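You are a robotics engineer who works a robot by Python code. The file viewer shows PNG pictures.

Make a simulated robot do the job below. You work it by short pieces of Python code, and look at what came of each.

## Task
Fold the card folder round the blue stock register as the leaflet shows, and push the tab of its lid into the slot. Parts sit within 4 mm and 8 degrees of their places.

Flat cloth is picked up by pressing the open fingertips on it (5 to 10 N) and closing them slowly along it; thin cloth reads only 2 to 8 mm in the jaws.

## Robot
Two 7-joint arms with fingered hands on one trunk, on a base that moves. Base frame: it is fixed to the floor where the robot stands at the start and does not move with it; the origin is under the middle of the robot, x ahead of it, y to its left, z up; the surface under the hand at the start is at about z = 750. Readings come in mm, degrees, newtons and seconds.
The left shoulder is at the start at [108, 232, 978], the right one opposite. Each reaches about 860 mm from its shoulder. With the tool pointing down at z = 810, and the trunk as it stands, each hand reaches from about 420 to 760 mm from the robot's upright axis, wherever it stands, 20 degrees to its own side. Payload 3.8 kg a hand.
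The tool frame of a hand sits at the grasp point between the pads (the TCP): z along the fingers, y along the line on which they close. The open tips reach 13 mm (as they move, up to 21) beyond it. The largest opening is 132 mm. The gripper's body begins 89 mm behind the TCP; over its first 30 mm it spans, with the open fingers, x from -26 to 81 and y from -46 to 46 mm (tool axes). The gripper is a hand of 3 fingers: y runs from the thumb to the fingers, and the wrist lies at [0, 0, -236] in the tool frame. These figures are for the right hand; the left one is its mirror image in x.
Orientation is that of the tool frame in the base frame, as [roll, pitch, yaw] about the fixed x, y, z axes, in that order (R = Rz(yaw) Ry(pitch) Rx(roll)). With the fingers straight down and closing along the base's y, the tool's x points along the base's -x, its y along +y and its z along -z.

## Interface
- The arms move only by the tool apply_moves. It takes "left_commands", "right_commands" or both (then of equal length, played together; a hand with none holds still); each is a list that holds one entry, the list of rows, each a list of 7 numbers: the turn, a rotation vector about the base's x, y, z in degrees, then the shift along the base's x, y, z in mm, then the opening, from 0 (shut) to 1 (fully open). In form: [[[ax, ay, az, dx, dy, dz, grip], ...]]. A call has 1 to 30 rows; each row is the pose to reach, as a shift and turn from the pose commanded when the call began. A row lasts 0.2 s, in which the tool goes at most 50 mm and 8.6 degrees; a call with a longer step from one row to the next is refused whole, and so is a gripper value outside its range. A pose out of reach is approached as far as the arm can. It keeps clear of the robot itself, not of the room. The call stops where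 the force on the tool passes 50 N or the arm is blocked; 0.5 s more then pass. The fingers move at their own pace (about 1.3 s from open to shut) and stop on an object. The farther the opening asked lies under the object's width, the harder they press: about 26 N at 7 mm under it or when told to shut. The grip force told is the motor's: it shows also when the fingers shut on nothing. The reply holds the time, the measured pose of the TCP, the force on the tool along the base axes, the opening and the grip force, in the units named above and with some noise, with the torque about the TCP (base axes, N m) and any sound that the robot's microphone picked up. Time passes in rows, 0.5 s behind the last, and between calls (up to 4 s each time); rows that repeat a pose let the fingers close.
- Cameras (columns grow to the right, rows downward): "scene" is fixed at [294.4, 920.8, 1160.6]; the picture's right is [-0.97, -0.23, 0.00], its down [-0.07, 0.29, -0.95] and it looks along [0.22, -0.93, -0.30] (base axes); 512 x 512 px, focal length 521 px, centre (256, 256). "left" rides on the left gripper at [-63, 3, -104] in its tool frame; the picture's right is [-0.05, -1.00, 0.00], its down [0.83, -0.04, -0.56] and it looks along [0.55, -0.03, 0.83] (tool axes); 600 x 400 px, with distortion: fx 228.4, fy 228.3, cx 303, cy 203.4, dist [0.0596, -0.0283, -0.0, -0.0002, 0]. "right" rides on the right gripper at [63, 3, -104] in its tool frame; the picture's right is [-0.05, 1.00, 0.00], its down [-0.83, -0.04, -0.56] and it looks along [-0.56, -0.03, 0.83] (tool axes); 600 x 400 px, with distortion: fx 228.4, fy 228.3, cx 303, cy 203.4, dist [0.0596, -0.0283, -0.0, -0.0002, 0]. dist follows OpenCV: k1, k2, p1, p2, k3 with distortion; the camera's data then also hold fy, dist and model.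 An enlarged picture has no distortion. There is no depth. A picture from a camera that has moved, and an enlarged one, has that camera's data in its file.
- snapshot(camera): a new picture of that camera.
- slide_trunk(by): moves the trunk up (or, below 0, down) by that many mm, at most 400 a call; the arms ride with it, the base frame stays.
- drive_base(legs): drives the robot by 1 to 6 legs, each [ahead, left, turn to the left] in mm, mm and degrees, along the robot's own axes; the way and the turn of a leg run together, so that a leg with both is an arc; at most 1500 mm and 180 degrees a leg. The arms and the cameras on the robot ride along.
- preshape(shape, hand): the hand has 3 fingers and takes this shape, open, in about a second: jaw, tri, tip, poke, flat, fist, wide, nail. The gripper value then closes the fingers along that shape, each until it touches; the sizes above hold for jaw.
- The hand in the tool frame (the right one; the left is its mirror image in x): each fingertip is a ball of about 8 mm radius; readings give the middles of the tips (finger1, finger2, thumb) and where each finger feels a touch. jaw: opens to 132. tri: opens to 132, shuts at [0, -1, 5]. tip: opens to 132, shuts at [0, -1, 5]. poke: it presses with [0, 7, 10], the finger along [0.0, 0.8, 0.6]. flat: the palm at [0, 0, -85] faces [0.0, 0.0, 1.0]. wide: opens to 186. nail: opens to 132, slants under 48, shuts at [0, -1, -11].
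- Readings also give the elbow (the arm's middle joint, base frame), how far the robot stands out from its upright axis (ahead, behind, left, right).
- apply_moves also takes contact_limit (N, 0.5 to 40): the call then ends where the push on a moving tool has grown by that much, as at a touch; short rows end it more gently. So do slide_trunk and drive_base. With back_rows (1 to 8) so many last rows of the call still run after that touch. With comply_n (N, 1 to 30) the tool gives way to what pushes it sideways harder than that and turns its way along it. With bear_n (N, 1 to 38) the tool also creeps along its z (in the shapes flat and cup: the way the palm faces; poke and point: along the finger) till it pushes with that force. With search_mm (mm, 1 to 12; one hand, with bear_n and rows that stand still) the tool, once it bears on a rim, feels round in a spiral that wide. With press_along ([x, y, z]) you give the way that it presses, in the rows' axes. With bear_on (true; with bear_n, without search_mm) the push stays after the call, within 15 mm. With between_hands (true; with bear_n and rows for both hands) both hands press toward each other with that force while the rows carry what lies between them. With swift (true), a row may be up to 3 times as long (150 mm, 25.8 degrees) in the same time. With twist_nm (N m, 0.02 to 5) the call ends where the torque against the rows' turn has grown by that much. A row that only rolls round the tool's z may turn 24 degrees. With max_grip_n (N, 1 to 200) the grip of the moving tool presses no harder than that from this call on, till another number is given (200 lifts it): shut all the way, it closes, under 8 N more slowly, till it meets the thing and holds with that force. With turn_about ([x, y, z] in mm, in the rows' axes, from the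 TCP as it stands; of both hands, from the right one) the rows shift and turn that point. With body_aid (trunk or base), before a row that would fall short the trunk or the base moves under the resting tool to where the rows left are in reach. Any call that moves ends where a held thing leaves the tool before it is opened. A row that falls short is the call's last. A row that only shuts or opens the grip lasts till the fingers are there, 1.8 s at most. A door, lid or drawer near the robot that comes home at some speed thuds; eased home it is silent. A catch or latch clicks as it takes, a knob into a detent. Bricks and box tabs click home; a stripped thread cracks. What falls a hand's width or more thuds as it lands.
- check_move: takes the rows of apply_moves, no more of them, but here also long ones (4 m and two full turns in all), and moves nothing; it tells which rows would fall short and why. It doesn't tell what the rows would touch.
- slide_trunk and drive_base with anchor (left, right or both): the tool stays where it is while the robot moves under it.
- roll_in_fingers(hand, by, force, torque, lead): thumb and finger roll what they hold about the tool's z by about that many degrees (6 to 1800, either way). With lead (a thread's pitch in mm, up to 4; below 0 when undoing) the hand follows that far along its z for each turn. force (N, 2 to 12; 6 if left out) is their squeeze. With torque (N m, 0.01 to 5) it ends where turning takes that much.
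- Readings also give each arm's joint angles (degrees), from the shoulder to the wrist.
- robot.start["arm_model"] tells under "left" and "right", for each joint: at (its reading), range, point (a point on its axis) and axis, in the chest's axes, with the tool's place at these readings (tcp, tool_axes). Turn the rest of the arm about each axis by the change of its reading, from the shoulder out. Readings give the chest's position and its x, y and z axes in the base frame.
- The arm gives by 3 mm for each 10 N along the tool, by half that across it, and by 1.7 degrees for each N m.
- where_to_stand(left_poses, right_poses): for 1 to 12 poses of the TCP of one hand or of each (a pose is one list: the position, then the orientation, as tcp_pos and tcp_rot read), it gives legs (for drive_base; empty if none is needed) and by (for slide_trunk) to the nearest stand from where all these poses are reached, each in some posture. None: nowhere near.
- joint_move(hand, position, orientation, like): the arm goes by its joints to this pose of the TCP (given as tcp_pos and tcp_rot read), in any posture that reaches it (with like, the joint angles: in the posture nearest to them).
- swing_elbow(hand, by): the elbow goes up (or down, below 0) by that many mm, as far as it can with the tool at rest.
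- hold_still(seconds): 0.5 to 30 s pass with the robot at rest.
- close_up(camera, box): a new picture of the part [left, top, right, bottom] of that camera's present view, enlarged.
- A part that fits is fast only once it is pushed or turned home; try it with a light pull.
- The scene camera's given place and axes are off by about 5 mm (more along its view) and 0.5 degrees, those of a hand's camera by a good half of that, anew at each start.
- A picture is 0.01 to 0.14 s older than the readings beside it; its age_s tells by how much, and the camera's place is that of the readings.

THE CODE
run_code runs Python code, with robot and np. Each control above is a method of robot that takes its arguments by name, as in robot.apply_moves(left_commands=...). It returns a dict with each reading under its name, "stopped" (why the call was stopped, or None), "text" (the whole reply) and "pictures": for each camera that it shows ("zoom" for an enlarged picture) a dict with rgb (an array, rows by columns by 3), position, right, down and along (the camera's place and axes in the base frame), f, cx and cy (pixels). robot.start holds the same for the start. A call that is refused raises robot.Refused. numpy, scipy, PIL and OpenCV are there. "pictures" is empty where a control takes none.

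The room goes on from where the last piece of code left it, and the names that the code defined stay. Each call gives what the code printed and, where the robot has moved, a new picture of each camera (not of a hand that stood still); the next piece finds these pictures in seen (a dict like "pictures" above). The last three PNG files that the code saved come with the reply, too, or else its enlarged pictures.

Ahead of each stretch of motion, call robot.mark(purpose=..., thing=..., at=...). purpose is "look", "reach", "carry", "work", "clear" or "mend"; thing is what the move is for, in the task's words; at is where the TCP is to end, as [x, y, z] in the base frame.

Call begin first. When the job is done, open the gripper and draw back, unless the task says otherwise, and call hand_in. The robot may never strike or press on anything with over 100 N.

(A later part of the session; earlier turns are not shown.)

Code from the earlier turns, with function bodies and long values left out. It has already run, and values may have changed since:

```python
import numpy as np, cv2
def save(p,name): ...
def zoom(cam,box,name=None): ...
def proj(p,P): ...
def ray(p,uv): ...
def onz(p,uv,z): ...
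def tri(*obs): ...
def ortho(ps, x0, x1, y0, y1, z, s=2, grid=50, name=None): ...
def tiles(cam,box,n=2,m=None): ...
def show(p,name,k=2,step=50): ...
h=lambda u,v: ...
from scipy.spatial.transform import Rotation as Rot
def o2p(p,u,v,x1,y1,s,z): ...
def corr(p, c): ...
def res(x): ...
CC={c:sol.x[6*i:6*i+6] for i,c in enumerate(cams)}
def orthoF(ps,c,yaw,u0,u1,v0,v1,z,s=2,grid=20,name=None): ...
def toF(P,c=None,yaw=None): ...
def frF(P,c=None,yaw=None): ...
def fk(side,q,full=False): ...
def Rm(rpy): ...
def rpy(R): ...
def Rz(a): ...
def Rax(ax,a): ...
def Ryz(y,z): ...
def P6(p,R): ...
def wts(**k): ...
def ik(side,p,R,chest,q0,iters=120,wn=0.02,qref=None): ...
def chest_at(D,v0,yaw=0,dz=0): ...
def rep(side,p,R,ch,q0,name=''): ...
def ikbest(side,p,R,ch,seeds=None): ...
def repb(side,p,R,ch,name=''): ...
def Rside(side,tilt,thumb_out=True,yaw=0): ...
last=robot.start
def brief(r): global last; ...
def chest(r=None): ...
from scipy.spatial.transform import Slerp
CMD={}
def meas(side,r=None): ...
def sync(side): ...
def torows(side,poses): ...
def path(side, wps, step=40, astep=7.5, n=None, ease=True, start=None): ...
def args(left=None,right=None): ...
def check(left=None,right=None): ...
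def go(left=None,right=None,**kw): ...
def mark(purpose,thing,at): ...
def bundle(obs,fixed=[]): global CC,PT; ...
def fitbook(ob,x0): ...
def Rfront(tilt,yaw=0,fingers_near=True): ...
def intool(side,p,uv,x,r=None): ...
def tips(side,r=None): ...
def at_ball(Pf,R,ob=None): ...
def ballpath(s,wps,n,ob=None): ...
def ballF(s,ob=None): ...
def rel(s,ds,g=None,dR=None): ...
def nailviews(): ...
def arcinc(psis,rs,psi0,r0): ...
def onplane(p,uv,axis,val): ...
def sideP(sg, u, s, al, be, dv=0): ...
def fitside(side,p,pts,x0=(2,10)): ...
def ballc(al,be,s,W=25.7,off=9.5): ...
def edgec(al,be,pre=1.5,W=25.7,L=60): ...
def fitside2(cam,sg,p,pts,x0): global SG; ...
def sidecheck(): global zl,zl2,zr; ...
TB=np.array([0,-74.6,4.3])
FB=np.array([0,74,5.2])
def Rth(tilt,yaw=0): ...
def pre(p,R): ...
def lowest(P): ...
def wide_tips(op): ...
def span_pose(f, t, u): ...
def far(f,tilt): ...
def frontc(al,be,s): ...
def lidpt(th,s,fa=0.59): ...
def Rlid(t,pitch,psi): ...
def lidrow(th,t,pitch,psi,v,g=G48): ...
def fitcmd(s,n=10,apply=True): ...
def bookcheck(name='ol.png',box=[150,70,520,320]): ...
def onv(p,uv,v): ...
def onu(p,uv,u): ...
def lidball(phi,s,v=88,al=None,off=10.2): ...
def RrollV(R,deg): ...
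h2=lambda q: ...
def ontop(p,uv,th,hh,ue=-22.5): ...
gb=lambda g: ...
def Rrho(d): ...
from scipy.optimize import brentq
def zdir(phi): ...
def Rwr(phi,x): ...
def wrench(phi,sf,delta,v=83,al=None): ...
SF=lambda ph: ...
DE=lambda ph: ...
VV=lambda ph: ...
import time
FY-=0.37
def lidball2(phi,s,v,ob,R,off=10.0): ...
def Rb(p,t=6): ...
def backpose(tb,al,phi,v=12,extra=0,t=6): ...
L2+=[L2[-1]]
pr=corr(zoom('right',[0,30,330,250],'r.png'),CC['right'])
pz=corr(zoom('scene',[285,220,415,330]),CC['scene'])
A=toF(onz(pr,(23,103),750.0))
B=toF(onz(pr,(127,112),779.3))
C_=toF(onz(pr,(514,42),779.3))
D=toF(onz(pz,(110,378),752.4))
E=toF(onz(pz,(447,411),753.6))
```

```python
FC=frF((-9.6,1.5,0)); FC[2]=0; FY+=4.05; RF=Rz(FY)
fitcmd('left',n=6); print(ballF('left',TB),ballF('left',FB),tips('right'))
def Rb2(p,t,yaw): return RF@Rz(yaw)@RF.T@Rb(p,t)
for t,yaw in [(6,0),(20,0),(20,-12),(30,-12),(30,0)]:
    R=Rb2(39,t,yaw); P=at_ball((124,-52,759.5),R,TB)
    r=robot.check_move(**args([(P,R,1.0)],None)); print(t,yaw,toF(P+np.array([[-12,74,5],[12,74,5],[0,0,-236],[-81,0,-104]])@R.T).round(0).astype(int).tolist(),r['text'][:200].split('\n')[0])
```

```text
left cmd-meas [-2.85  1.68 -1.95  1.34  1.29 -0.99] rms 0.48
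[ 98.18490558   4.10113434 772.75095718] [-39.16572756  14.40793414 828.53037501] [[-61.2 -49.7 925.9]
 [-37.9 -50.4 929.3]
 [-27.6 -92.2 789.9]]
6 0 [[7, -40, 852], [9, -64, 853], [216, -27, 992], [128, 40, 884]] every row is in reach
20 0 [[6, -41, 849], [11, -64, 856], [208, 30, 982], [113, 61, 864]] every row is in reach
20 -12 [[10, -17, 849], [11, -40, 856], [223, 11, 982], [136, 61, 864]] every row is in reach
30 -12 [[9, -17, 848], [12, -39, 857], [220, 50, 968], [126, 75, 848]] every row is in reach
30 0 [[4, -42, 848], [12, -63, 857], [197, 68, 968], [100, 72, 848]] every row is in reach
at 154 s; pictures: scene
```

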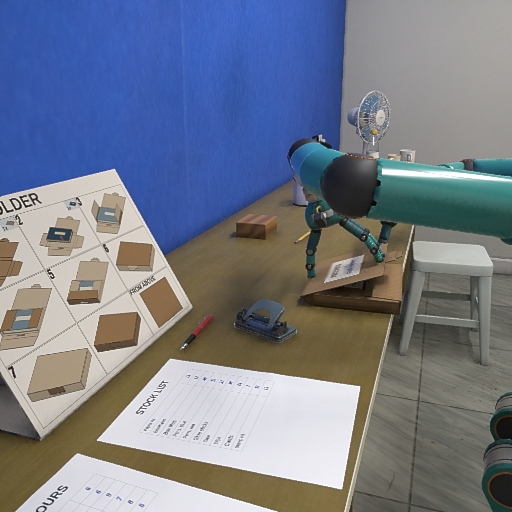

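```python
p0,R0=CMD['left']; R39=Rb2(39,12,-10)
sl=Slerp([0,1],Rot.from_matrix([R0,R39]))
B=[((101,4,779),0.05),((110,-3,783),0.17),((121,-16,781),0.36),((128,-32,774),0.6),((128,-46,765),0.83),((125,-52,760.5),0.97),((123,-53,759.8),1.0)]
Lr=[(at_ball(b,sl(f).as_matrix(),TB),sl(f).as_matrix(),1.0) for b,f in B]
print([toF(P+R@FB).round(0).tolist() for P,R,g in Lr])
r=check(left=Lr)
mark('mend','back wall',Lr[-1][0])
r=go(left=Lr)
print(tips('left'),tips('right'),'elbow',toF(last['left_elbow']).round(0))
pz=corr(zoom('scene',[280,220,410,330],'s.png'),CC['scene'])
```

```text
[[-35.0, 15.0, 837.0], [-24.0, 9.0, 846.0], [-9.0, -3.0, 851.0], [3.0, -16.0, 853.0], [9.0, -28.0, 852.0], [10.0, -32.0, 852.0], [9.0, -33.0, 853.0]]
CHECK every row is in reach
left fingertips at the last pose, as now bent (base frame): [[339.0, -154.0, 851.0], [337.0, -178.0, 855.0], [453.0, -188.0, 760.0]]
t 156.0 stopped: None
  l F [ 70.5 -42.4 810.7] rot [140.6, -10.2, -93.0] f [0.9, -0.8, 2.8] tq [-0.02, -0.14, 0.01] op 131.8 g 0.0 q [120, 46, -75, 59, -51, 108, 54] tips [[-11.6, 73.7, 5.4], [12.0, 74.1, 6.4], [-0.2, -74.5, 3.8]]
  r F [-40.2 -77.7 860. ] rot [105.7, 9.9, 175.7] f [-2.3, 1.0, 10.4] tq [-0.04, 0.17, -0.01] op 131.7 g 0.0 q [91, 71, -57, 120, -40, 32, 108] tips [[12.1, 74.0, 6.1], [-11.4, 73.6, 6.6], [0.0, -74.5, 5.2]]
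  > left_touch: [[-12.7, 72.5, 13.1], -, [-4.7, -83.3, 11.3]]
  > right_touch: [-, -, [5.2, -82.0, 10.3]]
  > left joints allow a turn about the tool's z of: [230.0, -130.0]
[[ 10.5 -22.  850.6]
 [  9.  -45.3 854.2]
 [125.4 -52.3 761.2]] [[-62.9 -50.7 926.5]
 [-39.7 -51.4 930. ]
 [-28.4 -93.4 788. ]] elbow [ 17. 203. 984.]
at 156 s; pictures: scene, left, s.png
```

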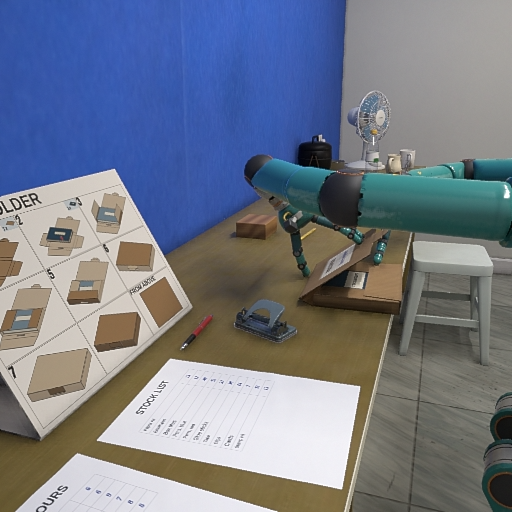

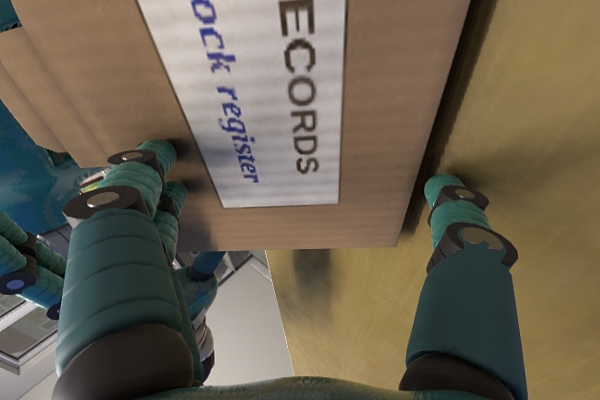

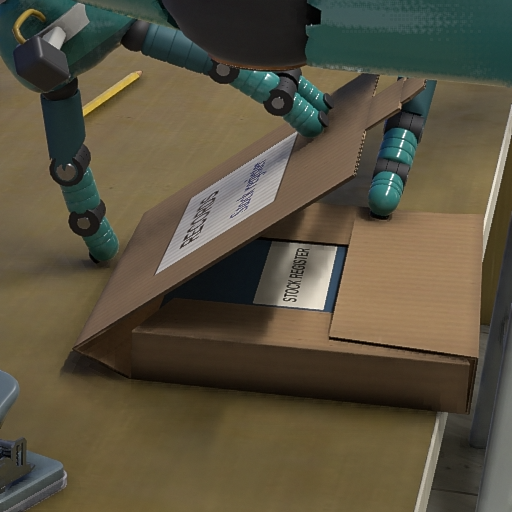

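```python
for n,q in [('C',(74,349)),('back crease',(130,378)),('lid tip',(355,173)),('front bottom',(467,413))]: print(n,onv(pz,q,111.5))
pl=corr(seen['left'],CC['left']); show(seen['left'],'l.png')
for z in (760,762,764): print(z,toF(onz(pl,(397,247),z)).round(1),toF(onz(pl,(423,158),z)).round(1),toF(onz(pl,(469,0),z)).round(1))
X,e=tri((pl,(397,247)),(pz,(143,213))); print(toF(X).round(1),e)
```

```text
C [109.3 111.5 764.6]
back crease [ 80.7 111.5 752.1]
lid tip [-21.9 111.5 867.5]
front bottom [-81.6 111.5 752.3]
760 [ 110.3 -115.6  760. ] [109.9 -40.2 760. ] [109.3  23.1 760. ]
762 [ 110.6 -113.2  762. ] [110.3 -39.1 762. ] [109.7  23.1 762. ]
764 [ 111.  -110.9  764. ] [110.7 -38.  764. ] [110.1  23.2 764. ]
[ 111.  -111.1  763.8] [0.0, 0.0]
at 156 s; pictures: l.png
```

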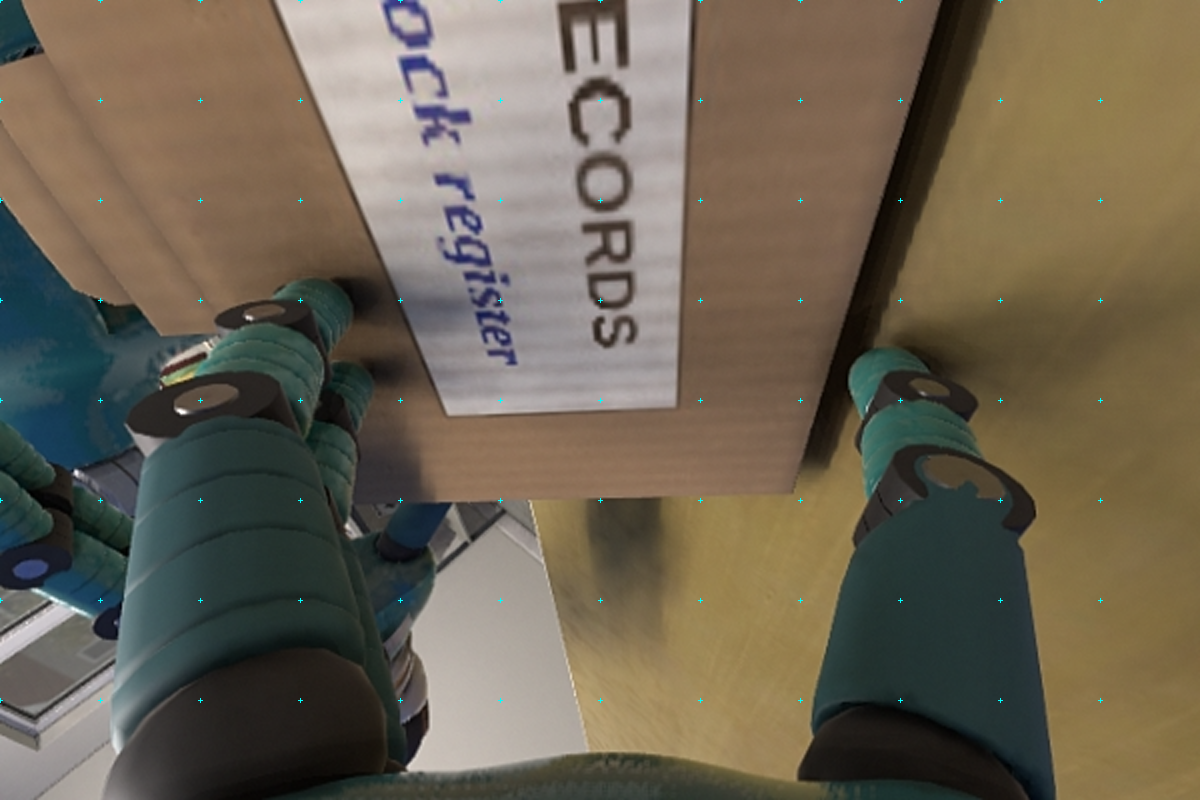

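```python
B=[(118.5,761.0),(114.8,762.0),(112.5,765.2),(109.5,768.4),(105.2,770.5),(101.5,771.2)]
Lr=[(at_ball((u,-53,z),R39,TB),R39,1.0) for u,z in B]
mark('work','back wall',Lr[-1][0])
r=go(left=Lr,contact_limit=10)
print(tips('left'),tips('right'))
pz=corr(zoom('scene',[280,220,410,330],'s.png'),CC['scene'])
```

```text
t 157.7 stopped: None
  l F [ 49.2 -42.7 822.4] rot [141.2, -10.1, -92.8] f [7.1, -0.2, 2.0] tq [0.01, -0.46, 0.09] op 131.8 g 0.0 q [120, 50, -74, 68, -49, 105, 59] tips [[-11.6, 73.7, 5.4], [12.0, 74.1, 6.4], [0.5, -79.2, 1.8]]
  r F [-39.9 -77.9 859.7] rot [105.7, 9.7, 175.7] f [-3.0, 1.1, 8.6] tq [-0.04, 0.13, -0.01] op 132.0 g 0.0 q [91, 71, -57, 120, -40, 32, 108] tips [[12.1, 74.0, 6.1], [-11.4, 73.6, 6.6], [0.0, -74.5, 5.2]]
  > left_touch: [-, -, [-0.2, -73.1, 5.0]]
  > right_touch: [-, -, [4.7, -81.1, 12.2]]
  > left joints allow a turn about the tool's z of: [230.0, -140.0]
[[-11.3 -22.8 861.7]
 [-12.7 -46.1 865.3]
 [109.6 -53.3 772.2]] [[-62.4 -50.9 926.3]
 [-39.1 -51.6 929.7]
 [-28.3 -93.6 787.6]]
at 158 s; pictures: scene, left, s.png
```

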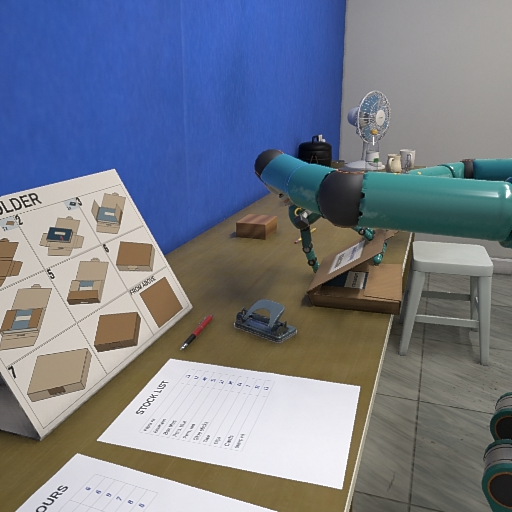

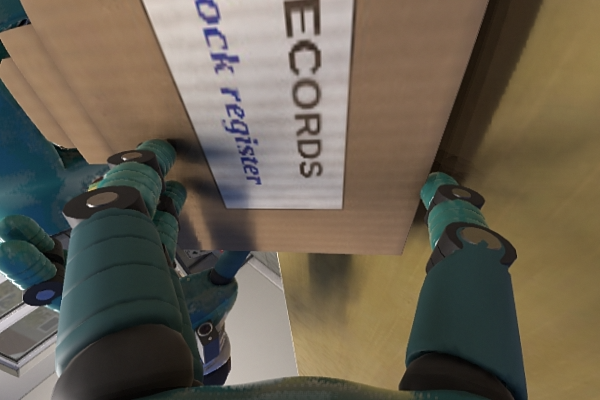

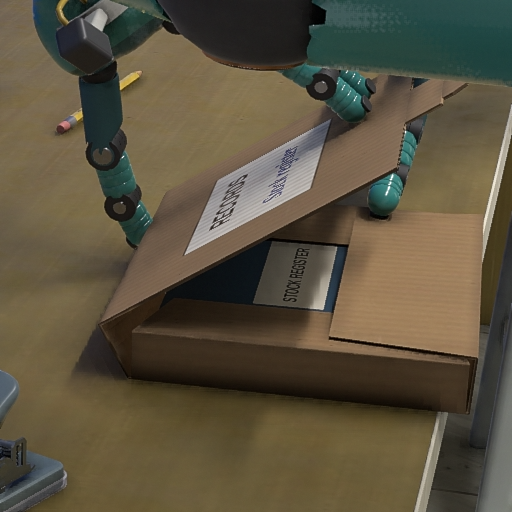

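```python
for n,q in [('C',(100,323)),('back crease',(130,378)),('lid tip',(401,168))]: print(n,onv(pz,q,111.5))
B=[((98.5,772.6),39),((95,773.8),37.5),((91.5,774.6),34),((88,775),30),((85,775.3),26),((83.3,775.3),23)]
Lr=[(at_ball((u,-53,z),Rb2(p,12,-10),TB),Rb2(p,12,-10),1.0) for (u,z),p in B]
Lr+=[Lr[-1]]
mark('work','back wall',Lr[-1][0])
r=go(left=Lr)
print(tips('left'),tips('right'))
pz=corr(zoom('scene',[290,225,420,335],'s.png'),CC['scene'])
```

```text
C [ 96.6 111.5 779.8]
back crease [ 80.7 111.5 752.1]
lid tip [-42.6 111.5 871.7]
t 160.2 stopped: None
  l F [ 21.  -40.7 806.9] rot [157.3, -12.0, -96.0] f [4.3, -0.1, 1.6] tq [-0.05, -0.25, 0.06] op 131.2 g 0.0 q [120, 59, -74, 93, -59, 89, 67] tips [[-11.6, 73.7, 5.4], [12.0, 74.1, 6.4], [-0.2, -76.4, 4.2]]
  r F [-40.1 -74.9 861.4] rot [105.5, 9.9, 175.6] f [-2.4, 1.7, 11.9] tq [0.01, 0.09, -0.04] op 131.2 g 0.2 q [90, 71, -57, 120, -40, 32, 107] tips [[12.1, 74.0, 6.1], [-11.4, 73.6, 6.6], [-0.2, -75.0, 3.8]]
  > left_touch: [-, -, [-0.6, -69.5, 7.1]]
  > right_touch: [-, -, [5.4, -83.7, 11.0]]
  > left joints allow a turn about the tool's z of: [250.0, -140.0]
[[-47.7 -19.3 827.4]
 [-50.2 -42.4 831.6]
 [ 89.1 -52.6 774.2]] [[-62.8 -48.1 928. ]
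 [-39.6 -48.8 931.5]
 [-28.1 -91.8 789.2]]
at 160 s; pictures: scene, left, s.png
```

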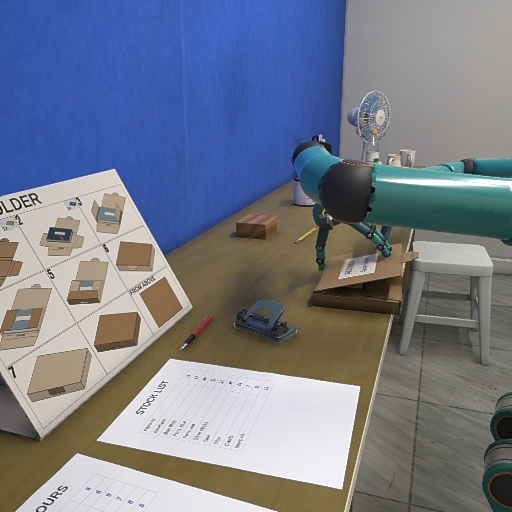

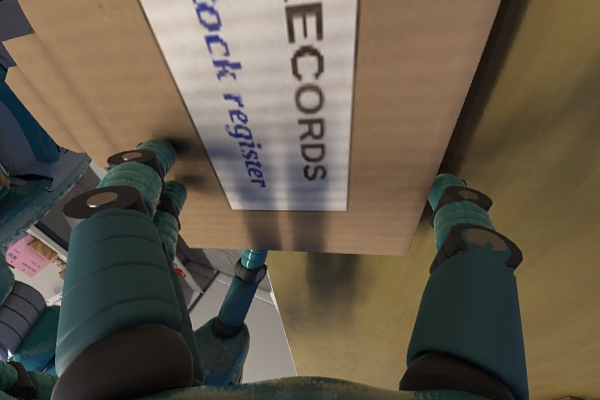

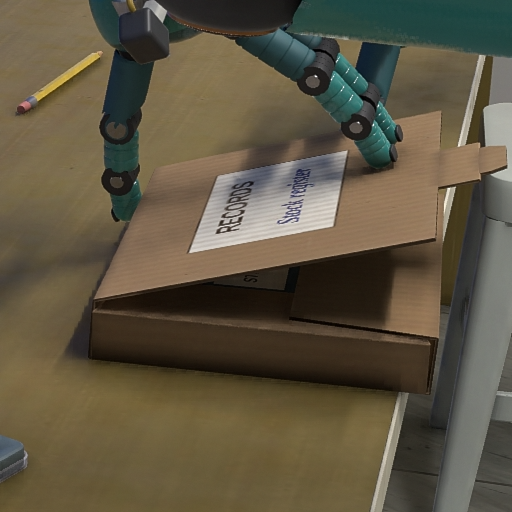

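```python
try:
    import numba; print('numba',numba.__version__)
except Exception as e: print('no numba')
import shutil,os; print(shutil.which('gcc'),os.cpu_count())
for n,q in [('C',(95,300)),('back crease',(89,358)),('lid tip',(435,240)),('front bottom',(428,392)),('front top',(438,338)),('wall top back',(93,311)),('wall top front',(431,342))]: print(n,onv(pz,q,111.5))
print('lip hinge L',onv(pz,(439,188),32),'T L',onv(pz,(481,181),32),'tip L',onv(pz,(506,170),17))
```

```text
no numba
None 2
C [ 79.5 111.5 783.4]
back crease [ 81.5 111.5 752.2]
lid tip [-78.9 111.5 829.8]
front bottom [-81.7 111.5 753. ]
front top [-84.1 111.5 781.1]
wall top back [ 80.3 111.5 777.4]
wall top front [-81.1 111.5 778.7]
lip hinge L [-79.7  32.  829.9] T L [-99.5  32.  835.3] tip L [-111.5   17.   837.4]
at 160 s; pictures: none, as the robot has not moved
```

```python
def scen(n,seed=0):
    g=np.random.default_rng(seed)
    typ=g.integers(0,3,n); ey=np.array([13,6,18.])[typ]; hh=np.array([0.23,0.45,0.1])[typ]
    Mt=g.uniform(14,32,n)   # tongue moment at 90 deg, Nmm
    ratio=1.45*np.exp(g.uniform(-0.45,0.45,n))
    return dict(ey=np.radians(ey),hh=hh,Mt=Mt,Ml=Mt*ratio,mu=g.uniform(0.35,0.6,n),du=g.uniform(-1.5,1.5,n),dz=g.uniform(-1.5,1.5,n))
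def sim(paths,S,ds=0.04,nail=-10,rec=False,init=None,hold=120,slot=True):
    # paths: (N,K,2) ball centre relative to hinge H; S arrays of len N
    N,K,_=paths.shape; L1,L2=20.3,14.0
    seg=np.linalg.norm(np.diff(paths,axis=1),axis=2); nst=np.maximum((seg.max(0)/ds).astype(int),10)
    el=lambda th: S['ey']+S['hh']*(np.pi/2-S['ey'])
    kl=S['Ml']/el(0); kt=S['Mt']/el(0)
    ga=np.zeros(N); de=np.zeros(N); gp=np.zeros(N); dp=np.zeros(N)
    if init is not None: ga,de,gp,dp=[np.full(N,np.radians(x)) for x in init]
    vg=np.zeros(N); vd=np.zeros(N); off=np.stack([S['du'],S['dz']],1); b=paths[:,0]+off; vb=np.zeros((N,2))
    kc=15.; kb=1.1; m=40.; 
    a=np.radians(nail); Rn=np.array([[np.cos(a),np.sin(a)],[-np.sin(a),np.cos(a)]])
    circ=[(np.zeros(2),8.0),(Rn@np.array([4.2,-9.2]),1.3),(Rn@np.array([-4.2,-9.2]),1.3)]
    ft=np.zeros((7,N)); out=[]; wallhit=np.zeros(N); fmax=np.zeros(N); dmax=np.zeros(N); tiphit=np.zeros(N)
    for k in range(K):
        n=nst[k] if k<K-1 else hold
        for i in range(n):
            c=(paths[:,k]+(paths[:,k+1]-paths[:,k])*(i+1)/n if k<K-1 else paths[:,-1])+off
            e1=np.stack([-np.cos(ga),-np.sin(ga)],1); e2=np.stack([-np.cos(ga+de),-np.sin(ga+de)],1); T=L1*e1
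            tg=-kl*(ga-gp); td=-kt*(de-dp); Fb=kb*(c-b); j=0
            for (o,rad) in circ:
                cc=b+o
                for si,(A,e,L) in enumerate(((0*T,e1,L1),(T,e2,L2))):
                    s=np.clip(((cc-A)*e).sum(1),0,L); P=A+s[:,None]*e; d=P-cc; dist=np.sqrt((d*d).sum(1))+1e-9; pen=rad+0.75-dist
                    act=pen>0
                    if not act.any(): ft[j]=0; j+=1; continue
                    nn=d/dist[:,None]; tt_=np.stack([-nn[:,1],nn[:,0]],1); Pc=P-0.75*nn
                    v=vg[:,None]*np.stack([-Pc[:,1],Pc[:,0]],1)
                    if si: v=v+vd[:,None]*np.stack([-(Pc-T)[:,1],(Pc-T)[:,0]],1)
                    v=v-vb; fn=np.where(act,np.maximum(kc*pen-10*(v*nn).sum(1),0),0)
                    ft[j]=np.clip(ft[j]-kc*(v*tt_).sum(1),-S['mu']*fn,S['mu']*fn)
                    F=fn[:,None]*nn+ft[j][:,None]*tt_; Fb=Fb-F
                    tg=tg+Pc[:,0]*F[:,1]-Pc[:,1]*F[:,0]
                    if si: Q=Pc-T; td=td+Q[:,0]*F[:,1]-Q[:,1]*F[:,0]
                    j+=1
            tip=T+L2*e2; tiphit=np.maximum(tiphit,tip[:,0]+0.3)
            wallhit=np.maximum(wallhit,b[:,0]+8-0.0)
            # point masses at T and tip
            cd=np.cos(de); M11=m*(2*L1**2+L2**2+2*L1*L2*cd); M12=m*(L2**2+L1*L2*cd); M22=m*L2**2; det=M11*M22-M12**2
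            vg=0.95*vg+(M22*tg-M12*td)/det; vd=0.95*vd+(M11*td-M12*tg)/det; vb=0.8*vb+Fb/m
            ga=ga+vg; de=de+vd; b=b+vb
            for th,tp in ((ga,gp),(de,dp)):
                x=(th-tp)-S['hh']/(1-S['hh'])*tp; tp+=np.sign(x)*np.maximum(np.abs(x)-S['ey'],0)*(1-S['hh'])
            fmax=np.maximum(fmax,kb*np.sqrt(((c-b)**2).sum(1))); dmax=np.maximum(dmax,de)
        out.append(np.degrees(np.stack([ga,de,gp,dp],1)))
    return np.stack(out,1),dict(wall=wallhit,tip=tiphit,f=fmax,dmax=np.degrees(dmax))
S=scen(24); t0=time.time()
P=np.array([(-33,13),(-33,-5),(-30,-16),(-27,-26),(-20,-29),(-14,-26),(-11,-21),(-11,-19)],float)
o,inf=sim(np.repeat(P[None],24,0),S); print(time.time()-t0)
for k in range(len(P)): print(P[min(k+1,len(P)-1)],np.percentile(o[:,k,0],[10,50,90]).round(0),np.percentile(o[:,k,1],[10,50,90]).round(0))
print({k:np.percentile(v,[10,50,90]).round(1) for k,v in inf.items()})
```

```text
0.9023463726043701
[-33.  -5.] [23. 27. 29.] [ 5.  7. 12.]
[-30. -16.] [37. 42. 46.] [ 9. 12. 27.]
[-27. -26.] [43. 50. 54.] [10. 15. 32.]
[-20. -29.] [54. 61. 65.] [11. 20. 40.]
[-14. -26.] [54. 71. 76.] [ 8. 22. 69.]
[-11. -21.] [52. 79. 84.] [ 3.  9. 98.]
[-11. -19.] [48. 79. 84.] [  1.   7. 107.]
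[-11. -19.] [46. 79. 84.] [  1.   7. 108.]
{'wall': array([0., 0., 0.]), 'tip': array([0. , 0. , 0.2]), 'f': array([1.4, 2. , 7.2]), 'dmax': array([ 10.9,  26.3, 108.8])}
at 160 s; pictures: none, as the robot has not moved
```

```python
def evalP(Ps,S,ds=0.06):
    n=len(S['mu']); M=len(Ps); SS={k:np.tile(v,M) for k,v in S.items()}
    o,inf=sim(np.repeat(Ps,n,0),SS,ds=ds,hold=60)
    dm=inf['dmax']; c=np.clip(128-dm,0,None)/30+np.clip(dm-150,0,None)/30+np.clip(inf['wall'],0,None)*0.3+np.clip(inf['tip'],0,None)*0.3+np.clip(inf['f']-6,0,None)*0.15
    c=c.reshape(M,n); L=np.linalg.norm(np.diff(Ps,axis=1),axis=2).sum(1)
    return c.mean(1)+0.3*np.percentile(c,90,axis=1)+0.003*L,o,inf
def cem(mu,sd,iters,seed=0,M=48,n=20,tmax=50):
    g=np.random.default_rng(seed); t0=time.time()
    for it in range(iters):
        S=scen(n,seed*100+it); Ps=mu+sd*g.normal(size=(M,)+mu.shape); Ps[0]=mu
        c,o,inf=evalP(Ps,S); el=Ps[np.argsort(c)[:9]]; mu=el.mean(0); sd=0.6*sd+0.4*(el.std(0)+0.3*(sd>0))
        print(it,c[0].round(2),np.sort(c)[:3].round(2))
        if time.time()-t0>tmax: break
    return mu,sd
mu=np.array([(-31,13),(-31,-12),(-31,-28),(-25,-33),(-19,-28),(-15,-24),(-12,-20),(-11,-17)],float)
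sd=np.full_like(mu,3.0); sd[0,1]=0
mu,sd=cem(mu,sd,14); print(mu.round(1),sd.round(1))
```

```text
0 3.74 [2.65 2.89 3.05]
1 3.64 [2.72 2.77 3.03]
2 3.61 [2.89 2.95 2.97]
3 2.99 [2.52 2.59 2.68]
4 2.79 [2.72 2.74 2.79]
5 3.43 [2.9  2.92 2.97]
6 3.05 [2.83 2.89 2.93]
7 3.57 [3.06 3.22 3.37]
8 2.99 [2.22 2.33 2.33]
9 3.58 [3.22 3.27 3.31]
10 3.23 [2.9  3.03 3.11]
11 3.85 [3.09 3.15 3.23]
12 3.67 [2.54 2.55 2.68]
13 2.61 [2.14 2.22 2.29]
[[-38.4  13. ]
 [-30.9 -15.8]
 [-26.9 -24. ]
 [-28.8 -29.9]
 [-11.7 -29.4]
 [-12.2 -21.2]
 [-14.4 -21.4]
 [-14.2 -15. ]] [[4.4 0. ]
 [2.4 2.6]
 [1.6 3.2]
 [1.3 1.2]
 [1.9 1.8]
 [1.8 3.2]
 [3.4 2.9]
 [2.2 2.3]]
at 160 s; pictures: none, as the robot has not moved
```

```python
def scen(n,seed=0,err=1.2):
    g=np.random.default_rng(seed)
    typ=g.integers(0,3,n); ey=np.array([13,6,18.])[typ]; hh=np.array([0.23,0.45,0.1])[typ]
    Mt=g.uniform(12,32,n); ratio=1.45*np.exp(g.uniform(-0.4,0.4,n))
    return dict(ey=np.radians(ey),hh=hh,Mt=Mt,Ml=Mt*ratio,mu=g.uniform(0.38,0.55,n),du=g.uniform(-err,err,n),dz=g.uniform(-err,err,n))
def sim(paths,S,ds=0.04,init=None,hold=120):
    N,K,_=paths.shape; L1,L2=20.3,14.0
    seg=np.linalg.norm(np.diff(paths*[1,1,0.14],axis=1),axis=2); nst=np.maximum((seg.max(0)/ds).astype(int),10)
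    el=S['ey']+S['hh']*(np.pi/2-S['ey']); kl=S['Ml']/el; kt=S['Mt']/el
    ga,de,gp,dp=[np.zeros(N)+np.radians(x) for x in (init if init is not None else (0,0,0,0))]
    vg=np.zeros(N); vd=np.zeros(N); off=np.stack([S['du'],S['dz']],1); b=paths[:,0,:2]+off; vb=np.zeros((N,2)); ro=np.radians(paths[:,0,2])
    kc=15.; kb=1.1; m=40.
    circ=[((0,0),8.0),((4.2,-9.2),1.3),((-4.2,-9.2),1.3)]
    ft=np.zeros((7,N)); out=[]; wallhit=np.zeros(N); fmax=np.zeros(N); dmax=np.zeros(N); tiphit=np.zeros(N)
    perp=lambda a: np.stack([-a[:,1],a[:,0]],1)
    for k in range(K):
        n=nst[k] if k<K-1 else hold
        for i in range(n):
            c3=(paths[:,k]+(paths[:,k+1]-paths[:,k])*(i+1)/n if k<K-1 else paths[:,-1]); c=c3[:,:2]+off
            w=np.radians(c3[:,2])-ro; ro=ro+w; cr,sr=np.cos(ro),np.sin(ro)
            e1=np.stack([-np.cos(ga),-np.sin(ga)],1); e2=np.stack([-np.cos(ga+de),-np.sin(ga+de)],1); T=L1*e1
            tg=-kl*(ga-gp); td=-kt*(de-dp); Fb=kb*(c-b); j=0
            for (o,rad) in circ:
                cc=b+np.stack([cr*o[0]-sr*o[1],sr*o[0]+cr*o[1]],1)
                wallhit=np.maximum(wallhit,cc[:,0]+rad)
                for si,(A,e,L) in enumerate(((0*T,e1,L1),(T,e2,L2))):
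                    s=np.clip(((cc-A)*e).sum(1),0,L); P=A+s[:,None]*e; d=P-cc; dist=np.sqrt((d*d).sum(1))+1e-9; pen=rad+0.75-dist
                    act=pen>0
                    if not act.any(): ft[j]=0; j+=1; continue
                    nn=d/dist[:,None]; tt_=perp(nn); Pc=P-0.75*nn
                    v=vg[:,None]*perp(Pc)-vb-w[:,None]*perp(Pc-b)
                    if si: v=v+vd[:,None]*perp(Pc-T)
                    fn=np.where(act,np.maximum(kc*pen-10*(v*nn).sum(1),0),0)
                    ft[j]=np.clip(ft[j]-kc*(v*tt_).sum(1),-S['mu']*fn,S['mu']*fn)
                    F=fn[:,None]*nn+ft[j][:,None]*tt_; Fb=Fb-F
                    tg=tg+Pc[:,0]*F[:,1]-Pc[:,1]*F[:,0]
                    if si: Q=Pc-T; td=td+Q[:,0]*F[:,1]-Q[:,1]*F[:,0]
                    j+=1
            tip=T+L2*e2; tiphit=np.maximum(tiphit,tip[:,0]+0.3)
            cd=np.cos(de); M11=m*(2*L1**2+L2**2+2*L1*L2*cd); M12=m*(L2**2+L1*L2*cd); M22=m*L2**2; det=M11*M22-M12**2
            vg=0.95*vg+(M22*tg-M12*td)/det; vd=0.95*vd+(M11*td-M12*tg)/det; vb=0.8*vb+Fb/m
            ga=ga+vg; de=de+vd; b=b+vb
            for th,tp in ((ga,gp),(de,dp)):
                x=(th-tp)-S['hh']/(1-S['hh'])*tp; tp+=np.sign(x)*np.maximum(np.abs(x)-S['ey'],0)*(1-S['hh'])
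            fmax=np.maximum(fmax,kb*np.sqrt(((c-b)**2).sum(1))); dmax=np.maximum(dmax,de)
        out.append(np.degrees(np.stack([ga,de,gp,dp],1)))
    return np.stack(out,1),dict(wall=wallhit,tip=tiphit,f=fmax,dmax=np.degrees(dmax))
def design(rows,r0=10):
    out=[]; psi0=None
    for ga,de,chi,comp in rows:
        e=lambda t: np.array([-np.cos(np.radians(t)),-np.sin(np.radians(t))])
        tip=20.3*e(ga)+14*e(ga+de); psi=ga+de-chi; psi0=psi if psi0 is None else psi0
        b=tip+(8.75-comp)*e(psi); out.append([b[0],b[1],r0+psi-psi0])
    return np.array(out)
def report(P,n=60,seed=5,err=1.2,init=None):
    S=scen(n,seed,err); o,inf=sim(np.repeat(P[None],n,0),S,init=init)
    for k in range(len(P)): print(P[min(k+1,len(P)-1)].round(1),np.percentile(o[:,k,0],[5,25,50,75,95]).round(0),np.percentile(o[:,k,1],[5,25,50,75,95]).round(0))
    print({k:np.percentile(v,[5,25,50,75,95]).round(1).tolist() for k,v in inf.items()},'ok',(inf['dmax']>110).mean()); return S,o,inf
P=design([(-5,0,40,0),(0,0,45,0),(14,10,45,1.0),(18,25,48,1.6),(20,50,58,1.6),(22,80,75,1.6),(24,110,90,1.8),(24,135,92,1.8)])
S,o,inf=report(P)
```

```text
[-40.5   6.2  10. ] [-0.  3.  4.  4.  5.] [0. 2. 3. 3. 5.]
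[-39.7  -7.8  34. ] [12. 17. 19. 21. 23.] [ 6.  8. 11. 13. 17.]
[-36.7 -15.2  50. ] [17. 24. 29. 32. 33.] [ 8. 10. 13. 23. 34.]
[-30.9 -21.6  67. ] [19. 25. 42. 44. 46.] [ 7.  9. 15. 43. 59.]
[-22.3 -24.5  82. ] [20. 25. 56. 58. 60.] [ 8. 10. 23. 75. 86.]
[-13.8 -23.2  99. ] [18. 26. 64. 74. 78.] [ 20.  26.  32. 104. 111.]
[ -8.2 -19.7 122. ] [ 5. 21. 79. 96. 99.] [  2.  18.  63. 128. 136.]
[ -8.2 -19.7 122. ] [  6.  17.  80.  98. 101.] [  4.  20.  40. 121. 148.]
{'wall': [0.6, 1.4, 2.0, 2.5, 3.2], 'tip': [0.0, 0.0, 6.9, 9.8, 12.1], 'f': [1.8, 2.8, 5.6, 10.0, 11.6], 'dmax': [32.0, 40.8, 68.7, 129.5, 148.1]} ok 0.4166666666666667
at 160 s; pictures: none, as the robot has not moved
```

```python
def evalP(Ps,S,ds=0.06):
    n=len(S['mu']); M=len(Ps); SS={k:np.tile(v,M) for k,v in S.items()}
    o,inf=sim(np.repeat(Ps,n,0),SS,ds=ds,hold=40)
    dm=inf['dmax']; c=np.minimum(np.clip(125-dm,0,None)/30+np.clip(dm-150,0,None)/30+np.clip(inf['wall'],0,None)*0.3+np.clip(inf['tip'],0,None)*0.2+np.clip(inf['f']-6,0,None)*0.15,3.5)
    c=c.reshape(M,n); L=np.abs(np.diff(Ps[:,:,2],axis=1)).sum(1)
    return c.mean(1)+0.002*L,o,inf
def cem(mu,sd,iters,seed=0,M=48,n=20,tmax=50,err=1.0):
    g=np.random.default_rng(seed); t0=time.time()
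    for it in range(iters):
        S=scen(n,seed*100+it,err); E=g.normal(size=(M,)+mu.shape); E=0.6*E+0.8*np.cumsum(g.normal(size=E.shape),1)/np.sqrt(np.arange(1,len(mu)+1))[None,:,None]
        Ps=mu+sd*E; Ps[0]=mu
        c,o,inf=evalP(Ps,S); el=Ps[np.argsort(c)[:9]]; mu=el.mean(0); sd=0.7*sd+0.3*(el.std(0)+0.1)
        print(it,c[0].round(2),np.sort(c)[:2].round(2),end=' | ')
        if time.time()-t0>tmax: break
    return mu,sd
P=design([(-5,0,40,0),(0,0,42,0.5),(10,12,40,2.5),(14,28,42,3),(17,52,52,2.6),(19,80,70,2),(20,108,88,1.8),(18,132,92,1.8)])
sd=np.tile([1.2,1.2,6.0],(len(P),1))
mu,sd=cem(P,sd,16); print(); S,o,inf=report(mu,err=1.0)
```

```text
0 2.69 [0.23 0.27] | 1 1.25 [0.21 0.23] | 2 0.32 [0.23 0.24] | 3 0.23 [0.2  0.21] | 4 0.28 [0.18 0.21] | 5 0.2 [0.19 0.2 ] | 6 0.19 [0.17 0.17] | 7 0.18 [0.17 0.17] | 8 0.17 [0.16 0.16] | 9 0.16 [0.15 0.15] | 10 0.16 [0.15 0.15] | 11 0.15 [0.14 0.15] | 12 0.15 [0.14 0.14] | 13 0.14 [0.13 0.13] | 14 0.14 [0.13 0.13] | 15 0.13 [0.12 0.13] | 
[-40.2   4.2  12.1] [0. 0. 1. 1. 3.] [0. 1. 1. 1. 2.]
[-39.8  -6.   21.9] [11. 12. 13. 14. 16.] [ 6.  7.  8. 10. 12.]
[-36.7 -12.5  36.8] [10. 14. 18. 21. 23.] [11. 14. 18. 30. 36.]
[-28.7 -20.7  49.2] [17. 19. 23. 25. 30.] [44. 52. 57. 60. 63.]
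[-23.9 -21.8  53.3] [19. 21. 24. 26. 30.] [61. 69. 73. 76. 79.]
[-16.4 -19.7  66.3] [15. 18. 23. 25. 28.] [101. 106. 109. 112. 115.]
[-12.3 -16.1  71.7] [ 8. 13. 17. 21. 26.] [126. 130. 133. 138. 141.]
[-12.3 -16.1  71.7] [ 6. 11. 14. 17. 24.] [127. 132. 136. 140. 143.]
{'wall': [0.0, 0.0, 0.0, 0.0, 0.0], 'tip': [0.0, 0.0, 0.0, 0.0, 0.0], 'f': [2.6, 3.1, 3.8, 4.4, 5.2], 'dmax': [127.2, 132.4, 136.0, 140.2, 143.0]} ok 1.0
at 160 s; pictures: none, as the robot has not moved
```

```python
PT=mu.copy()
for err in (1.5,2.2):
    S=scen(100,7,err); o,inf=sim(np.repeat(PT[None],100,0),S); bad=inf['dmax']<110; print(err,1-bad.mean(),np.c_[S['du'],S['dz']][bad].round(1).tolist()[:12])
def Rtab(tilt,yaw,roll): return Rth(tilt,yaw)@Rz(-roll)
Hh=np.array([-84.6,780.5])
fitcmd('right',n=6); print(ballF('right',TB))
Wr=[(at_ball((-28,-136,793),CMD['right'][1],TB),CMD['right'][1],1.0),(at_ball((-102,-122,780),Rtab(78,-6,12),TB),Rtab(78,-6,12),1.0),(at_ball((-92,-55,769),Rtab(80,-10,12),TB),Rtab(80,-10,12),1.0),(at_ball((-128,-30,790),Rtab(85,-3,12),TB),Rtab(85,-3,12),1.0)]
for (x,z,ro),tl in zip(PT,np.linspace(87,96,len(PT))):
    R=Rtab(tl,-2,ro); Wr.append((at_ball((Hh[0]+x,-10,Hh[1]+z),R,TB),R,1.0))
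P_,R_,_=Wr[-1]; print('wrist',toF(P_+R_@[0,0,-236]).round(0),'cam',toF(P_+R_@[81,0,-104]).round(0),'fingers',toF(P_+R_@FB).round(0))
R=Rtab(88,-8,45); Wr.append((at_ball((-115,-8,770),R,TB),R,1.0)); Wr.append((at_ball((-90,-8,766),R,TB),R,1.0))
r=check(right=Wr)
print('chest',toF(last['chest position']).round(0),'robot',toF(list(last['robot x, y, heading'][:2])+[0]).round(0))
```

```text
1.5 1.0 []
2.2 1.0 []
right cmd-meas [ 1.3  -2.32 -4.64  0.26  0.1  -0.97] rms 0.29
[-27.3653844  -93.40217351 784.71829276]
wrist [-176. -249.  763.] cam [-197. -109.  700.] fingers [-238.   -9.  811.]
CHECK every row is in reach
right fingertips at the last pose, as now bent (base frame): [[130.0, -113.0, 862.0], [146.0, -115.0, 879.0], [241.0, -138.0, 766.0]]
chest [-407.  -21.  975.] robot [-466.   -8.    0.]
at 160 s; pictures: scene
```

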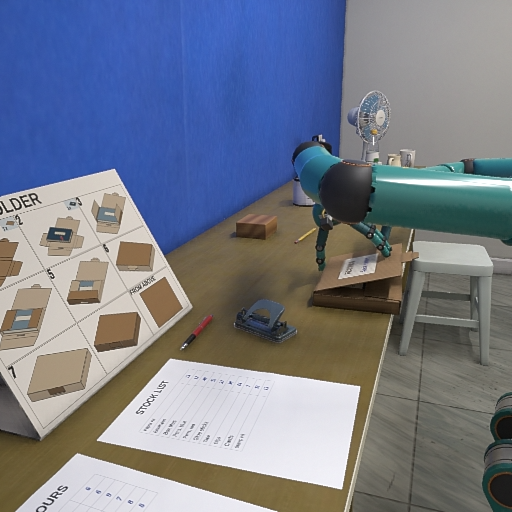

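```python
def lpose(tu,tz,fz,v=-53):
    p=brentq(lambda p:(RF.T@Rb2(p,12,-10)@(FB-TB))[2]+tz-fz,-10,50); R=Rb2(p,12,-10); return (at_ball((tu,v,tz),R,TB),R,1.0)
print(ballF('left',FB),ballF('left',TB))
Lr=[lpose(83.6,775,830),lpose(83.8,775,826),lpose(84,774.5,815),lpose(84,774,801),lpose(84,773.5,793),lpose(84,773,790.5),lpose(84,773,790)]
Rq=CMD['right'][1]; RA=Rtab(80,-10,12); sl=Slerp([0,1],Rot.from_matrix([Rq,RA]))
B=[((-27.5,-94.5,788.3),0),((-27.5,-101,789.5),0),((-28,-115,790),0),((-32,-133,790.5),0.05),((-55,-144,789),0.25),((-88,-138,783),0.55),((-106,-116,775),0.85),((-107,-85,770),1),((-104,-62,769),1),((-102,-56,769),1)]
Rr=[(at_ball(b,sl(f).as_matrix(),TB),sl(f).as_matrix(),1.0) for b,f in B]
r=check(left=Lr,right=Rr)
mark('work','lid',Lr[-1][0])
r=go(left=Lr,right=Rr)
print(tips('left'),tips('right'))
pz=corr(zoom('scene',[300,235,430,335],'s.png'),CC['scene'])
```

```text
[-51.78015986 -29.37173041 832.55229504] [ 83.3 -53.  775.3]
CHECK every row is in reach
left fingertips at the last pose, as now bent (base frame): [[271.0, -147.0, 787.0], [267.0, -170.0, 792.0], [415.0, -187.0, 773.0]]
right fingertips at the last pose, as now bent (base frame): [[191.0, -151.0, 909.0], [214.0, -154.0, 914.0], [228.0, -186.0, 769.0]]
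t 162.7 stopped: None
  l F [ 11.6 -38.1 786.8] rot [172.6, -13.0, -99.8] f [0.5, 1.8, 4.2] tq [0.09, 0.2, -0.09] op 131.2 g 0.1 q [120, 65, -75, 110, -73, 78, 75] tips [[-12.5, 74.5, 4.8], [12.0, 74.1, 6.4], [-0.3, -75.5, 4.0]]
  r F [-117.4  -47.2  844.2] rot [101.3, 11.6, 171.6] f [-1.6, -4.3, 2.5] tq [-0.34, 0.11, -0.08] op 131.1 g 0.0 q [89, 76, -67, 139, -45, 10, 106] tips [[12.1, 74.0, 6.1], [-11.4, 73.6, 6.6], [-0.2, -75.0, 3.8]]
  > left_touch: [[-13.0, 75.1, 11.2], -, -]
  > right_touch: [-, -, [-2.6, -73.9, 9.7]]
  > left joints allow a turn about the tool's z of: [250.0, -100.0]
  > right joints allow a turn about the tool's z of: [180.0, -310.0]
[[-60.3 -14.5 788.7]
 [-63.5 -38.5 792.6]
 [ 84.8 -51.3 773.4]] [[-141.   -23.8  911.7]
 [-118.   -26.1  915.9]
 [-103.6  -59.8  771.5]]
at 163 s; pictures: scene, right, left, s.png
```

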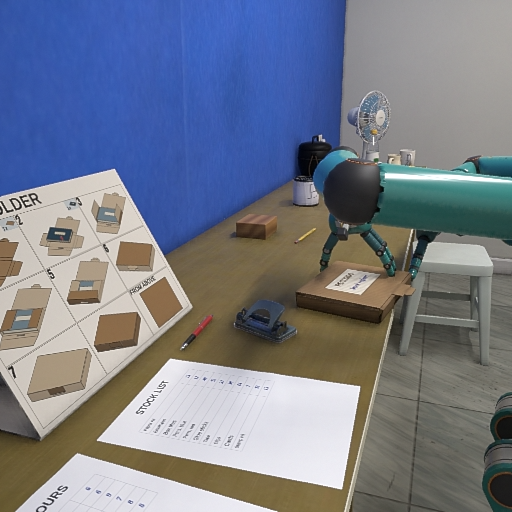

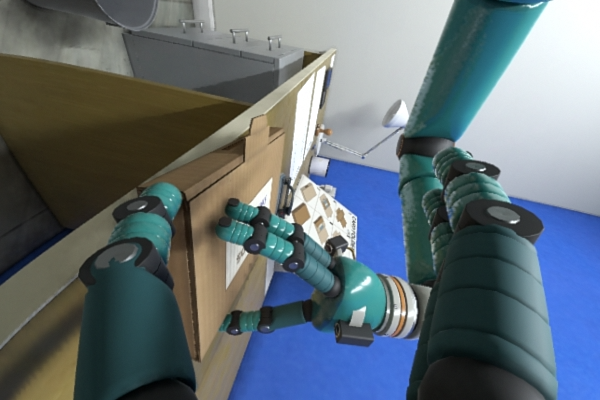

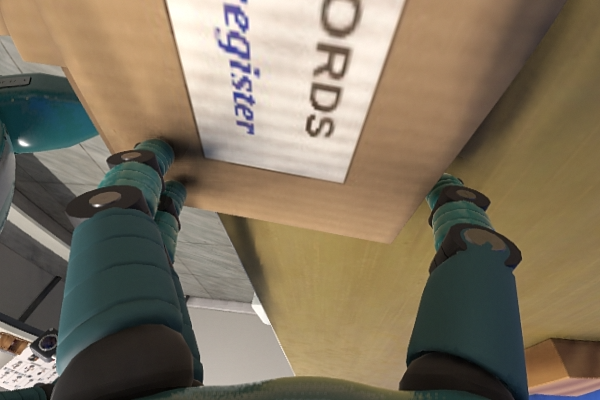

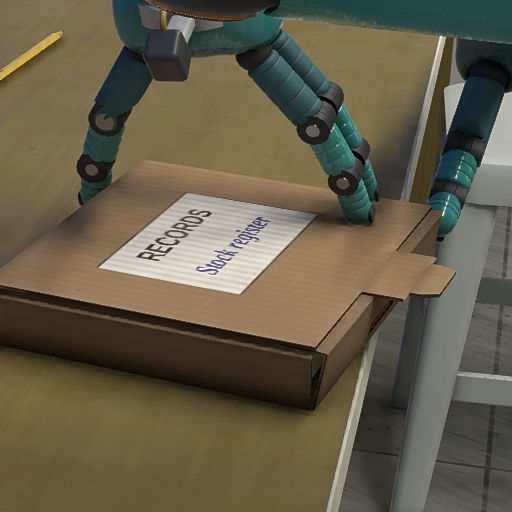

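```python
pz=corr(zoom('scene',[285,225,425,335],'s.png'),CC['scene']); show(seen['right'],'r.png'); show(seen['left'],'l.png')
```

```text
at 163 s; pictures: s.png, r.png, l.png
```

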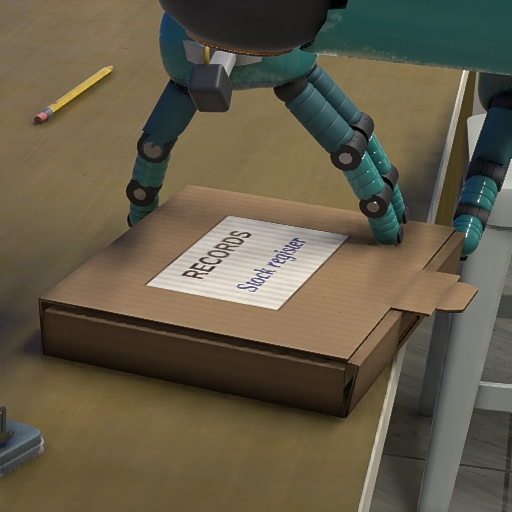

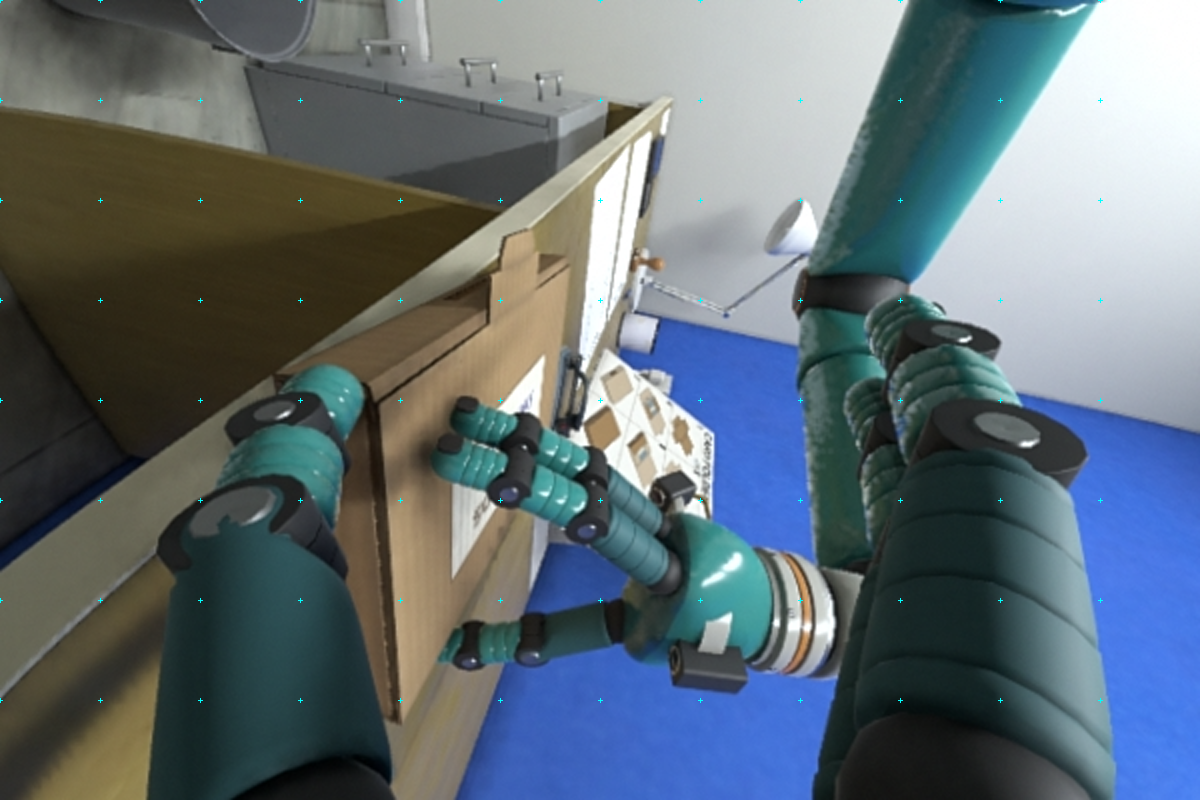

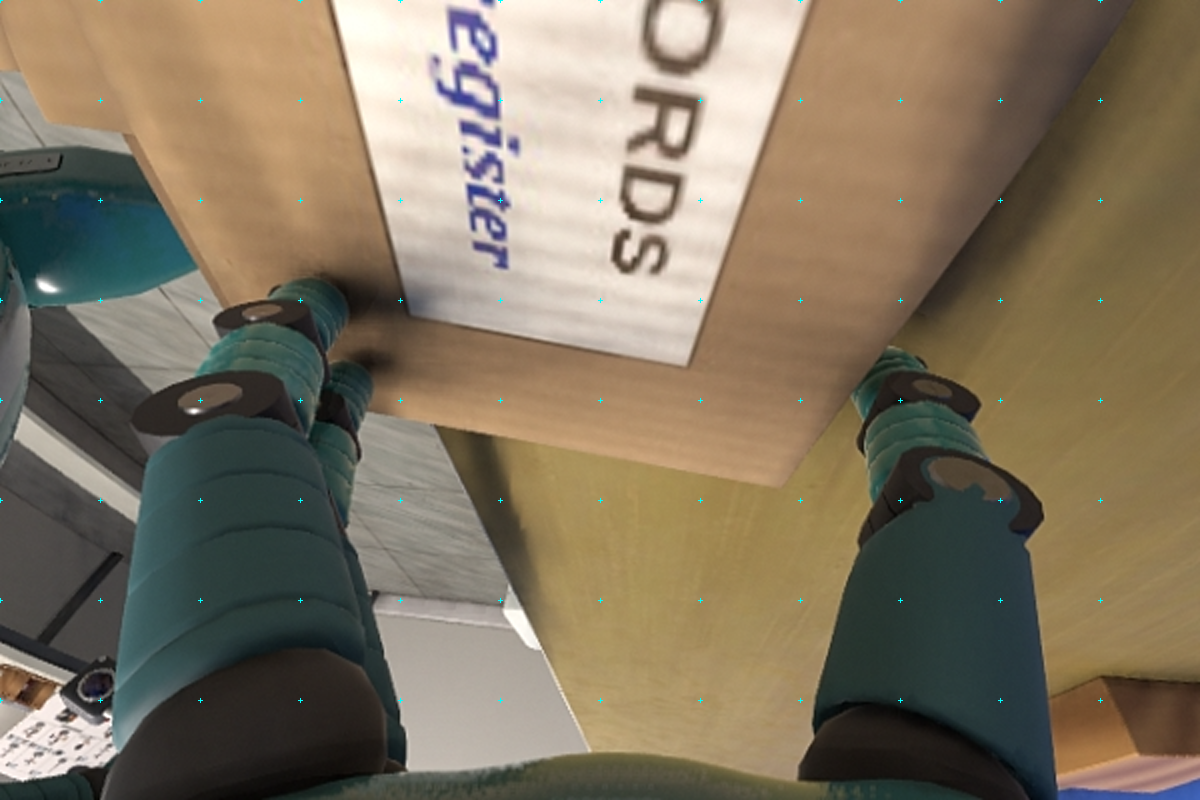

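```python
pr=corr(seen['right'],CC['right']); pl=corr(seen['left'],CC['left'])
pts={}
for n,o in [('lid back R',[(pz,(188,186)),(pr,h2((400,720))),(pl,h2((782,487)))]),('lid front R',[(pz,(455,227)),(pr,h2((379,402)))]),('lid front L',[(pz,(347,360)),(pr,h2((568,265)))]),('lip root R',[(pz,(423,270)),(pr,h2((490,323))),(pl,h2((122,132)))]),('wall top L',[(pz,(358,368)),(pr,h2((564,256)))]),('tip R',[(pz,(478,288)),(pr,h2((504,237)))])]:
    X,e=tri(*o); pts[n]=toF(X); print(n,toF(X).round(1),e)
for n,q,z in [('back bottom L',(44,354),752.2),('front bottom L',(347,417),752.8),('lid back L',(39,299),783),('lid front L',(347,360),782.5),('wall top L',(358,368),779.5),('side top front',(345,371),777.5),('side top back',(47,313),777.5)]:
    pts[n+' s']=toF(onz(pz,q,z)); print(n,pts[n+' s'].round(1))
```

```text
lid back R [ 62.4 -93.3 781. ] [0.6, 1.4, 0.9]
lid front R [-99.7 -55.3 781.6] [1.0, 1.0]
lid front L [-48.2 157.1 780.1] [0.8, 0.8]
lip root R [-82.3  21.7 781.7] [0.4, 1.2, 1.3]
wall top L [-53.8 157.6 776.7] [0.8, 0.8]
tip R [-111.5   40.7  780.8] [0.8, 0.8]
back bottom L [110.  124.  752.2]
front bottom L [-49.8 163.  752.8]
lid back L [113.6 123.1 783. ]
lid front L [-47.7 161.6 782.5]
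wall top L [-53.2 163.1 779.5]
side top front [-47.2 163.8 777.5]
side top back [108.2 128.  777.5]
at 163 s; pictures: none, as the robot has not moved
```

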